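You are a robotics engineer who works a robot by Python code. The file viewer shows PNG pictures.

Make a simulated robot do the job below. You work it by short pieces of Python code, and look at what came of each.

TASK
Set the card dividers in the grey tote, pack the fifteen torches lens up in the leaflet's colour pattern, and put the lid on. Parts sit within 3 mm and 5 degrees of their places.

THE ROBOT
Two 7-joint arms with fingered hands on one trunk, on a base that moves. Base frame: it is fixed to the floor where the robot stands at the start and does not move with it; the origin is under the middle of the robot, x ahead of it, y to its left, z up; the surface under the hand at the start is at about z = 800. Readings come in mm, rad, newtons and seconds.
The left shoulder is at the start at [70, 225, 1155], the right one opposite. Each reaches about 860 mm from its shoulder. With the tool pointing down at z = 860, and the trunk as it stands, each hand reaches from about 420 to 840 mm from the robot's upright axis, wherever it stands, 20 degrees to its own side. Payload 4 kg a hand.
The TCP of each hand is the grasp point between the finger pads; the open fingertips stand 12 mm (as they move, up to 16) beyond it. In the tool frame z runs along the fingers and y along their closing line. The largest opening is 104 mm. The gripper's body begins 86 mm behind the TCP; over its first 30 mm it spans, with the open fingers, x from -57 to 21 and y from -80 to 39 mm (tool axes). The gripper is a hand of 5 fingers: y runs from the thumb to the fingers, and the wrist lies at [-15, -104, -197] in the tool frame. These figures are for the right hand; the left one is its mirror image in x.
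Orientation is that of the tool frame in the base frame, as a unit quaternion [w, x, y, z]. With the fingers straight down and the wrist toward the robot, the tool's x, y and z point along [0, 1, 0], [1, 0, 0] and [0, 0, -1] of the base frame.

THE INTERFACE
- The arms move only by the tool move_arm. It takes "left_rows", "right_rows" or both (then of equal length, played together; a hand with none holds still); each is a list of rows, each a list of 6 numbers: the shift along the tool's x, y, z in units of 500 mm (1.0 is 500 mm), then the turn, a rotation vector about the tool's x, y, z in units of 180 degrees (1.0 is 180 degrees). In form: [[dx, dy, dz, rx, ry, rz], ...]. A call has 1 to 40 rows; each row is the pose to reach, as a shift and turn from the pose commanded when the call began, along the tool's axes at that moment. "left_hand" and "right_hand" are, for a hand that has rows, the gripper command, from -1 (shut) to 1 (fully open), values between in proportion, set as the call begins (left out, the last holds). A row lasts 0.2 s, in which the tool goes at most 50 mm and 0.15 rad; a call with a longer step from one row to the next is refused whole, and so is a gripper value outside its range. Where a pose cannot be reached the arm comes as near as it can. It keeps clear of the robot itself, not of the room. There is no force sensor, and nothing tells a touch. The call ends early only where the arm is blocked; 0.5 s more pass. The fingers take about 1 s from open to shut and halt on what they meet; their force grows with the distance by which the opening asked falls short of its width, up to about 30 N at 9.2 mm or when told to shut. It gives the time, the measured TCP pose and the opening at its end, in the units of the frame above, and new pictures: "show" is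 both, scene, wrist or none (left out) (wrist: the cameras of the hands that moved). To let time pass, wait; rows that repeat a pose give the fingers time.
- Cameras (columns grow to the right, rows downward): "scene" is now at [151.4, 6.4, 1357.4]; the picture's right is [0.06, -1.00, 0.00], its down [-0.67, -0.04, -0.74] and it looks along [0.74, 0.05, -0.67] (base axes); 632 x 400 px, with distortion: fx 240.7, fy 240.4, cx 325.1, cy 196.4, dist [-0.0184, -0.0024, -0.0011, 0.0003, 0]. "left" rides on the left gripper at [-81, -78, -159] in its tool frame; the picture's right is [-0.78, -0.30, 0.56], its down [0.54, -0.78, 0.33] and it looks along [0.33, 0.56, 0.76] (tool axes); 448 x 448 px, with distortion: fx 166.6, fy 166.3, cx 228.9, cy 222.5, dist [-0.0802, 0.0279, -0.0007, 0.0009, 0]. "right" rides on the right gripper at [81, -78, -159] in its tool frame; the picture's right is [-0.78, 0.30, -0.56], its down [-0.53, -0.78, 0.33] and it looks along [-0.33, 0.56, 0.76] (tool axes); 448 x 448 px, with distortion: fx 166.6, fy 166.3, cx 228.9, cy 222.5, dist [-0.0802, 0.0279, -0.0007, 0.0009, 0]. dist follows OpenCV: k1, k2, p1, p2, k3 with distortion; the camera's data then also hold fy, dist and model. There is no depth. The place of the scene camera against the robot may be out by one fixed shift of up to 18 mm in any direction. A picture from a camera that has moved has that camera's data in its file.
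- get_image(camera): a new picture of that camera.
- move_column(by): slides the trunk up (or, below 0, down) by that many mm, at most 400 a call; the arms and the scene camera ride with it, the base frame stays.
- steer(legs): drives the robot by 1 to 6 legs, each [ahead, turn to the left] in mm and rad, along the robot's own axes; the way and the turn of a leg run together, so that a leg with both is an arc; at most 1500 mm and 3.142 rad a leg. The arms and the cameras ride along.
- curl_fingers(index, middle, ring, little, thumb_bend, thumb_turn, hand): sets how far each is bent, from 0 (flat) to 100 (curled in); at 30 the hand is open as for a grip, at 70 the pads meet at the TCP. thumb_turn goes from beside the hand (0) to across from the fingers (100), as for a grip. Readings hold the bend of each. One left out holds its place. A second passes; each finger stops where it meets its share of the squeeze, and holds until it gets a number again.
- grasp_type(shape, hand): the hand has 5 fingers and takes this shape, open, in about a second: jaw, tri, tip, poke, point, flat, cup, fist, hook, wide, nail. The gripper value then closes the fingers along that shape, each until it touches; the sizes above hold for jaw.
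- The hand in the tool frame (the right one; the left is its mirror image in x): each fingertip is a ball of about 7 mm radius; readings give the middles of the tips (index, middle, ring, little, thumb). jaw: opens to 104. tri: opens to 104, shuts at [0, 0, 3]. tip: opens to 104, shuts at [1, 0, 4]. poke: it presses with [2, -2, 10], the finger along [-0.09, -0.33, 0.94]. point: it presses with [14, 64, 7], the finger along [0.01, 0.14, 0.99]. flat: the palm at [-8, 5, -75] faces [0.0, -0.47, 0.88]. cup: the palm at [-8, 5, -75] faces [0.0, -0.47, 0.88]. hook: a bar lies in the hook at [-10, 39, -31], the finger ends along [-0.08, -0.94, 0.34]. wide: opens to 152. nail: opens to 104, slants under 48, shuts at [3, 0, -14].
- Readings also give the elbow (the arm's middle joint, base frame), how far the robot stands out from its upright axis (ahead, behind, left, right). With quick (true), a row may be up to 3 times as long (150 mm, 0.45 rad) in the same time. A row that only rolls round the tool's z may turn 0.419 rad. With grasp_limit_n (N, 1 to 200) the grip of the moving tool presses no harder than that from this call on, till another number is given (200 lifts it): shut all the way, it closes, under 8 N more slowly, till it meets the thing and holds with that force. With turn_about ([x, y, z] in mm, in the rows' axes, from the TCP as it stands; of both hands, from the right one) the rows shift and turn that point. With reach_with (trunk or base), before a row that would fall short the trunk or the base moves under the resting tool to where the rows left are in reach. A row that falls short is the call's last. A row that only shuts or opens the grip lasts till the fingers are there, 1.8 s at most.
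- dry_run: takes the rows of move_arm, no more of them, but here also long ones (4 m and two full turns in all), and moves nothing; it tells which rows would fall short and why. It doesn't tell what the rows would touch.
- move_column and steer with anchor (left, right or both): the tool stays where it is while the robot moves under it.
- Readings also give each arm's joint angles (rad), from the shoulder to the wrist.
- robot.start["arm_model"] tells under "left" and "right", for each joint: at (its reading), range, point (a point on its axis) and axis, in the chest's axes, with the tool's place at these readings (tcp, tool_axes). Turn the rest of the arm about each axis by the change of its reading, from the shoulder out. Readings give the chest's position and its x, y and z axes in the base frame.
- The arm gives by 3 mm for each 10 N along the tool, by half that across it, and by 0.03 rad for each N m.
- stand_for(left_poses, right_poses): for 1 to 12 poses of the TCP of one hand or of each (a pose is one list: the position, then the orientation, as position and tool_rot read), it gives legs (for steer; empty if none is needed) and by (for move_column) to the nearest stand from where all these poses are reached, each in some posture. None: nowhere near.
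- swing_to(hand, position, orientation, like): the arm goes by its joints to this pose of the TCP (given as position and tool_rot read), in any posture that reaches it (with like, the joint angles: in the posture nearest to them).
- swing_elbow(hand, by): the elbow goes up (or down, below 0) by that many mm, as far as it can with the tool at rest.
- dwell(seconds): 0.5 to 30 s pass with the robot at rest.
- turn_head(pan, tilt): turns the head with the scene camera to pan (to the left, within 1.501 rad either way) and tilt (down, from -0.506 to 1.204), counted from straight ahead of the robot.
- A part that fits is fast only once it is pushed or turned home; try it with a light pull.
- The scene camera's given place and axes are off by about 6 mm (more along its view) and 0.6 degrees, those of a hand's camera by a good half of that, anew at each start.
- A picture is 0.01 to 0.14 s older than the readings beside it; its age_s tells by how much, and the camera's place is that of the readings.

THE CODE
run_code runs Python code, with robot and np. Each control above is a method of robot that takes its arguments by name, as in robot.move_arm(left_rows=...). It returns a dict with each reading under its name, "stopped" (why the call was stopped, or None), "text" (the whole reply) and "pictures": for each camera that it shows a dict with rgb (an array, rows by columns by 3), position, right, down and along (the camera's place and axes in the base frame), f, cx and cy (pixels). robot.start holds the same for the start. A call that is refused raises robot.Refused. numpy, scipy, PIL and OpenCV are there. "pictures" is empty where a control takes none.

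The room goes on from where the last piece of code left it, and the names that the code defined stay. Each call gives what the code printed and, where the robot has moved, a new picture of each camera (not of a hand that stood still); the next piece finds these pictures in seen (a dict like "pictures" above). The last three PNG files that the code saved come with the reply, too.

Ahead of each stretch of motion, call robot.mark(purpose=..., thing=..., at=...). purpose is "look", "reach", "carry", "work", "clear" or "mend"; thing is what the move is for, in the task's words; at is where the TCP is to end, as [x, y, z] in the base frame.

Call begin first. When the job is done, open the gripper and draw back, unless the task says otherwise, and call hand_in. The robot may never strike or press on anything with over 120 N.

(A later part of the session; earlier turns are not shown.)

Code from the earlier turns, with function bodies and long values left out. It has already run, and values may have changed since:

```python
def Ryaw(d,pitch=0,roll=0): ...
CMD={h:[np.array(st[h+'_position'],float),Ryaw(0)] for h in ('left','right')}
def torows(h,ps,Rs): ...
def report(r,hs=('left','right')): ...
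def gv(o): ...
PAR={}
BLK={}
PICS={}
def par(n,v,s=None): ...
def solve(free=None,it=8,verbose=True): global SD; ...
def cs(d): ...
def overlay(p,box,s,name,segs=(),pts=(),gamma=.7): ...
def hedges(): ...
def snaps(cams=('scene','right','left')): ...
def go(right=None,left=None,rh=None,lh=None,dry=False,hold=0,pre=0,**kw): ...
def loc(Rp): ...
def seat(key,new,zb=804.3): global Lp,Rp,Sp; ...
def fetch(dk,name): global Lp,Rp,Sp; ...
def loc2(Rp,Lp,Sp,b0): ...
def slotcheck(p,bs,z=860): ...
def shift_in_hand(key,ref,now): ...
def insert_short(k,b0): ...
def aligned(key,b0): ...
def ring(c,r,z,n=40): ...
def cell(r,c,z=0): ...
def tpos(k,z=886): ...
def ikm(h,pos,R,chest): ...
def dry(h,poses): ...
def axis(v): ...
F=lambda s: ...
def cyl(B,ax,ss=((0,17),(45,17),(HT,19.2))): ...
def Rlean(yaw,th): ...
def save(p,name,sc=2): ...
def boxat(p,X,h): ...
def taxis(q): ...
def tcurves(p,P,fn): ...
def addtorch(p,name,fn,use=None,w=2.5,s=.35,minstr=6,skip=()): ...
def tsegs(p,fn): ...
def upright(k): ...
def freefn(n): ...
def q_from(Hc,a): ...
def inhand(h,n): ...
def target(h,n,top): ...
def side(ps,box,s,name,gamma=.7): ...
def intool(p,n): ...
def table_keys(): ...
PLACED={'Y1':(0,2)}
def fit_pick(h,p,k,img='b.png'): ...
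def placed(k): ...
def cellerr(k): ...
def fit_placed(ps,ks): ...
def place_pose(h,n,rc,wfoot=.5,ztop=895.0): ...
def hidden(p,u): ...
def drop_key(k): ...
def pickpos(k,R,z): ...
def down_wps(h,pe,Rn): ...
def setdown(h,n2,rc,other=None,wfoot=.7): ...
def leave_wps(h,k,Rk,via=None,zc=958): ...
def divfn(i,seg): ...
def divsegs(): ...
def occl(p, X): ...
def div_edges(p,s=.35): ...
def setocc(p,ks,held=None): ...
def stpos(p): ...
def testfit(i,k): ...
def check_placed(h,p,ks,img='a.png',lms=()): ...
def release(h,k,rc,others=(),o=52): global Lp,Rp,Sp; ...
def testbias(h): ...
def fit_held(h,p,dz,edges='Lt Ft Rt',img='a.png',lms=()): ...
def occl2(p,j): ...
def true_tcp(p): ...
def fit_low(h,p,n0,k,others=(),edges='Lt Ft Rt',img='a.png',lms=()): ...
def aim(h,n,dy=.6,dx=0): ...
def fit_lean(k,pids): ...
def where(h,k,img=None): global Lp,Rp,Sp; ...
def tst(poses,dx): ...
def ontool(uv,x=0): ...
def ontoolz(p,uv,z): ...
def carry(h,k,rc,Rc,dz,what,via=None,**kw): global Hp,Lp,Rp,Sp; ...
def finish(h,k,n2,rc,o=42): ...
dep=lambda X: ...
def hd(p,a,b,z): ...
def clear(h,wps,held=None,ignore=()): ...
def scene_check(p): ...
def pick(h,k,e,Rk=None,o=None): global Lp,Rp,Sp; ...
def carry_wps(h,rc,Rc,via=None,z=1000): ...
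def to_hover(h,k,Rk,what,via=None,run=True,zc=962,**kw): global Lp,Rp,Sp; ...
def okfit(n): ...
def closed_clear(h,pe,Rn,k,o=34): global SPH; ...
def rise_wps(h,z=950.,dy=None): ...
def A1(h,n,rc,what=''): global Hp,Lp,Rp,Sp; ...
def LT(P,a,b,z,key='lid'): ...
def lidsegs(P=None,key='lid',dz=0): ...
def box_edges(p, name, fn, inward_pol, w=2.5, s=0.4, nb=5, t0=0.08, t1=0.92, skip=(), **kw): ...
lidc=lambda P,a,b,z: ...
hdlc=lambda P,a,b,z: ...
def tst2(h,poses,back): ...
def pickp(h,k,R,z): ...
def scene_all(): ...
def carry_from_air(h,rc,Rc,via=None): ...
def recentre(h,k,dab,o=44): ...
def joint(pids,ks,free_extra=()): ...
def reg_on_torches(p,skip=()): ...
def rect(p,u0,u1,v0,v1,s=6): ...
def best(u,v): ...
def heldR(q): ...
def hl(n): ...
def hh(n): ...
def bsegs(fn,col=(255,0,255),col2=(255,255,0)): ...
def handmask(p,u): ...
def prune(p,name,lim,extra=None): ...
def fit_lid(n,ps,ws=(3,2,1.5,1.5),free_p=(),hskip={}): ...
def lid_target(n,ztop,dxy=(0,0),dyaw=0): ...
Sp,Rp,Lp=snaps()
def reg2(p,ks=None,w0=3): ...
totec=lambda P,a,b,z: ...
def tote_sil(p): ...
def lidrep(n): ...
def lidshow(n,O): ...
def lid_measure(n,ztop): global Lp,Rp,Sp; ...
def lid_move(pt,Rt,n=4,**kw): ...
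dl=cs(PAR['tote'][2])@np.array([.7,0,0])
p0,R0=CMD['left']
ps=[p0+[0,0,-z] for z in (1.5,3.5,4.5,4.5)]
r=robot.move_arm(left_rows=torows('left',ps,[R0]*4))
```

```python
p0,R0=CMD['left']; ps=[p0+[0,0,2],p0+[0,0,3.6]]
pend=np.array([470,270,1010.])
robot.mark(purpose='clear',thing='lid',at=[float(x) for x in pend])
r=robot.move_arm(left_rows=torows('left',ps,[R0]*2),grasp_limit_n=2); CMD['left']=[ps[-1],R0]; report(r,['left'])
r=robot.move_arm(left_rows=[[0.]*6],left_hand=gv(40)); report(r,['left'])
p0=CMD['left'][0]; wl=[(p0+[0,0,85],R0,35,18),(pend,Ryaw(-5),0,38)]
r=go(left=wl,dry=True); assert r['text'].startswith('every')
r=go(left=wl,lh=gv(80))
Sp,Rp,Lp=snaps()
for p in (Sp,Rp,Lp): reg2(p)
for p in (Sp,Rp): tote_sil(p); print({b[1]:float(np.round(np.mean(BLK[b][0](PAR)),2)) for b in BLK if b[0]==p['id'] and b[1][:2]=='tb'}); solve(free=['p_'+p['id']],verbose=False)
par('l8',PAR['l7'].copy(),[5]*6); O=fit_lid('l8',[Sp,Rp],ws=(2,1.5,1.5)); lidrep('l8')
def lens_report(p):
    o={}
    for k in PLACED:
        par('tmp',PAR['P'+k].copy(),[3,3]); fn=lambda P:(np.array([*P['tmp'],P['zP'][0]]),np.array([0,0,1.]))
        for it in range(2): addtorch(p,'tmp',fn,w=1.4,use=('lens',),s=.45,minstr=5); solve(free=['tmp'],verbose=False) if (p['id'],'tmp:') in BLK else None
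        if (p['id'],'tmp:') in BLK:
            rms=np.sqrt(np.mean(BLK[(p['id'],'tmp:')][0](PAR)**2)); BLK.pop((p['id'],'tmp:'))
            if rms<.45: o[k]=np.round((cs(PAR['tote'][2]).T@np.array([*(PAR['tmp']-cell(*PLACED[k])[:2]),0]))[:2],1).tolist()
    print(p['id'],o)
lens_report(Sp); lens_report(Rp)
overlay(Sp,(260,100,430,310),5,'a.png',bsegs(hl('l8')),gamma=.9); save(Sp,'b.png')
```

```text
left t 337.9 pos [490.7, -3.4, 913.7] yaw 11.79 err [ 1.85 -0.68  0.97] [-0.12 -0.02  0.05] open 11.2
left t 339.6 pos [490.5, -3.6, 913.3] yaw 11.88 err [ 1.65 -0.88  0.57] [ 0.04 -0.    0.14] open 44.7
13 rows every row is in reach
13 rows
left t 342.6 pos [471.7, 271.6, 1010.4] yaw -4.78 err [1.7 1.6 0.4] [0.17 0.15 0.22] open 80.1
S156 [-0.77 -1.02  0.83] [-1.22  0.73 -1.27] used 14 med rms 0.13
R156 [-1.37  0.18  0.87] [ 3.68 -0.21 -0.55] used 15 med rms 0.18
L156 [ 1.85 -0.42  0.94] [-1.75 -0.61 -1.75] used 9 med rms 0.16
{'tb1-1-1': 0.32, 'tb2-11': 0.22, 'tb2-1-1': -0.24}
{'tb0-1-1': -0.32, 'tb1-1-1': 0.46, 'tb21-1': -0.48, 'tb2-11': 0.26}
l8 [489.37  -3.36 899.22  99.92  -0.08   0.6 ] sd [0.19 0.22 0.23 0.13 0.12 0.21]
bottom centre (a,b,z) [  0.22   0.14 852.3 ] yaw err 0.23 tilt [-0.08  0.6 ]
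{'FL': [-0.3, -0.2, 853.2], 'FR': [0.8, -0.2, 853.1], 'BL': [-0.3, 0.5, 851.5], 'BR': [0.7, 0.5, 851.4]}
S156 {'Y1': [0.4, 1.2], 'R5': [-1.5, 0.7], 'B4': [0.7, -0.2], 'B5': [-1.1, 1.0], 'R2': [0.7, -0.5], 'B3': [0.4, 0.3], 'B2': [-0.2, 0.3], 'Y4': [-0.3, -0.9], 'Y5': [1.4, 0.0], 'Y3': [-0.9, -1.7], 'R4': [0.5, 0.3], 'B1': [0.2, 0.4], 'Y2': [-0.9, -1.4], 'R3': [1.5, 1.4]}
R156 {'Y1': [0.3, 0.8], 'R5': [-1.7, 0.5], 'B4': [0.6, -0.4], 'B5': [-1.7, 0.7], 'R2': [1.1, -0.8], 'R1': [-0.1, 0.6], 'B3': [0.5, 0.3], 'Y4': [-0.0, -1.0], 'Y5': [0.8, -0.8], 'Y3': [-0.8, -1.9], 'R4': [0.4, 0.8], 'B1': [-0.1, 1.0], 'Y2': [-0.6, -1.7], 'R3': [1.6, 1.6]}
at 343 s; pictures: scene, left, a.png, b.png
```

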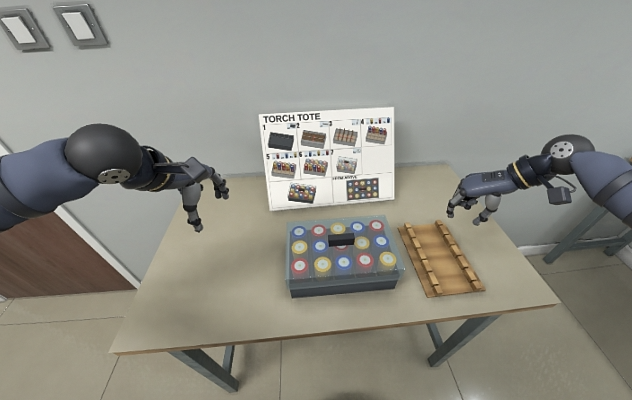

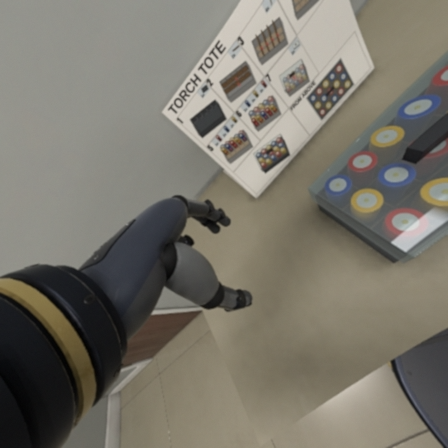

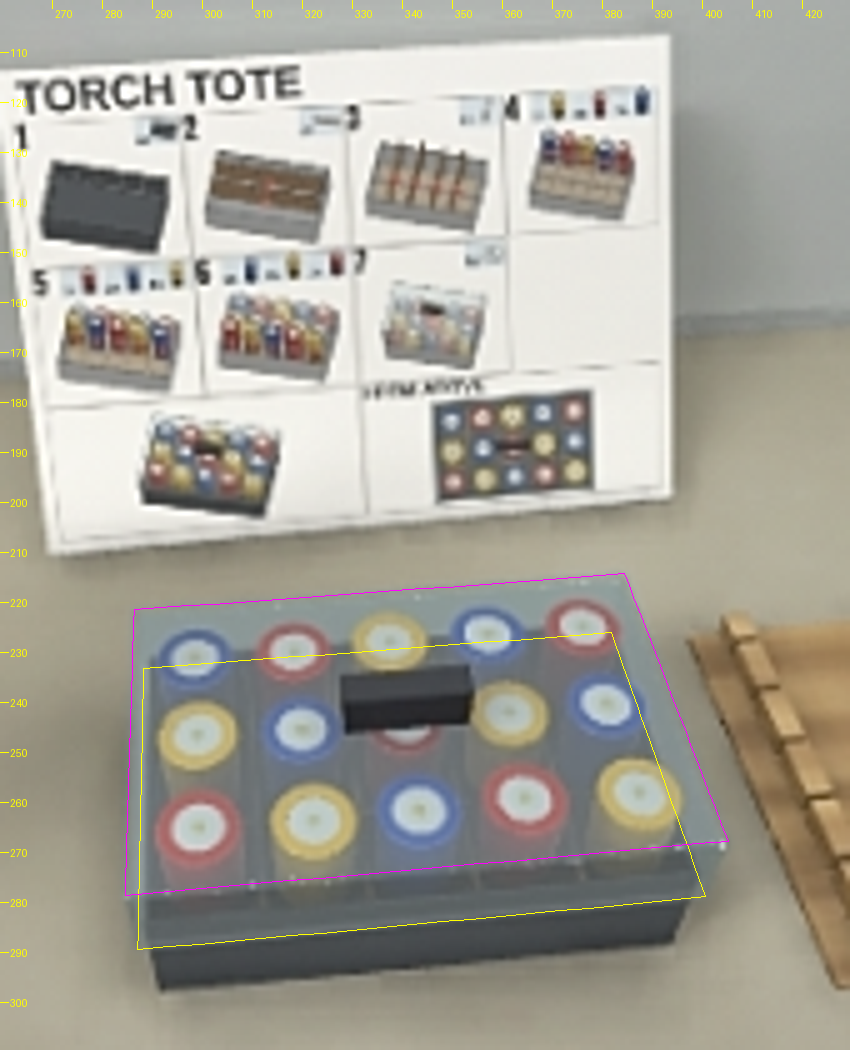

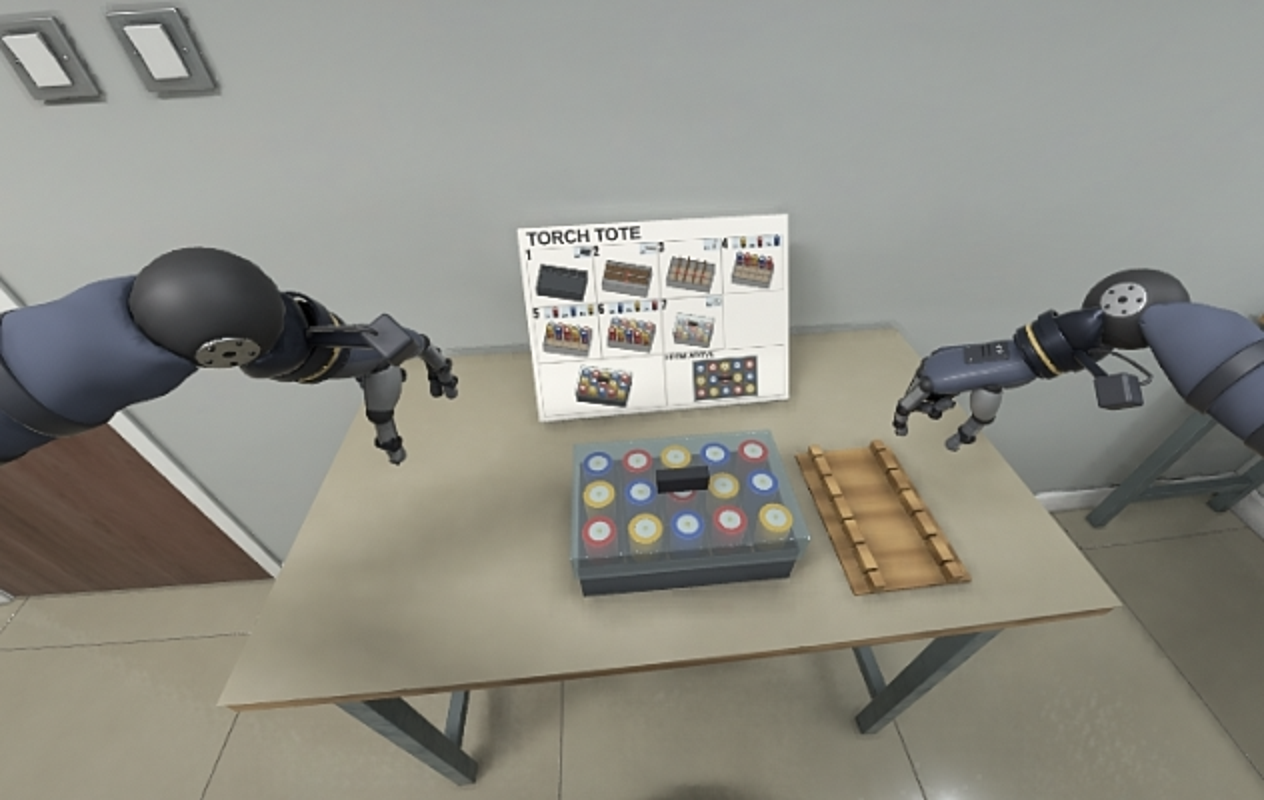

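Request:
hand_in()

```text
Handed in.
```

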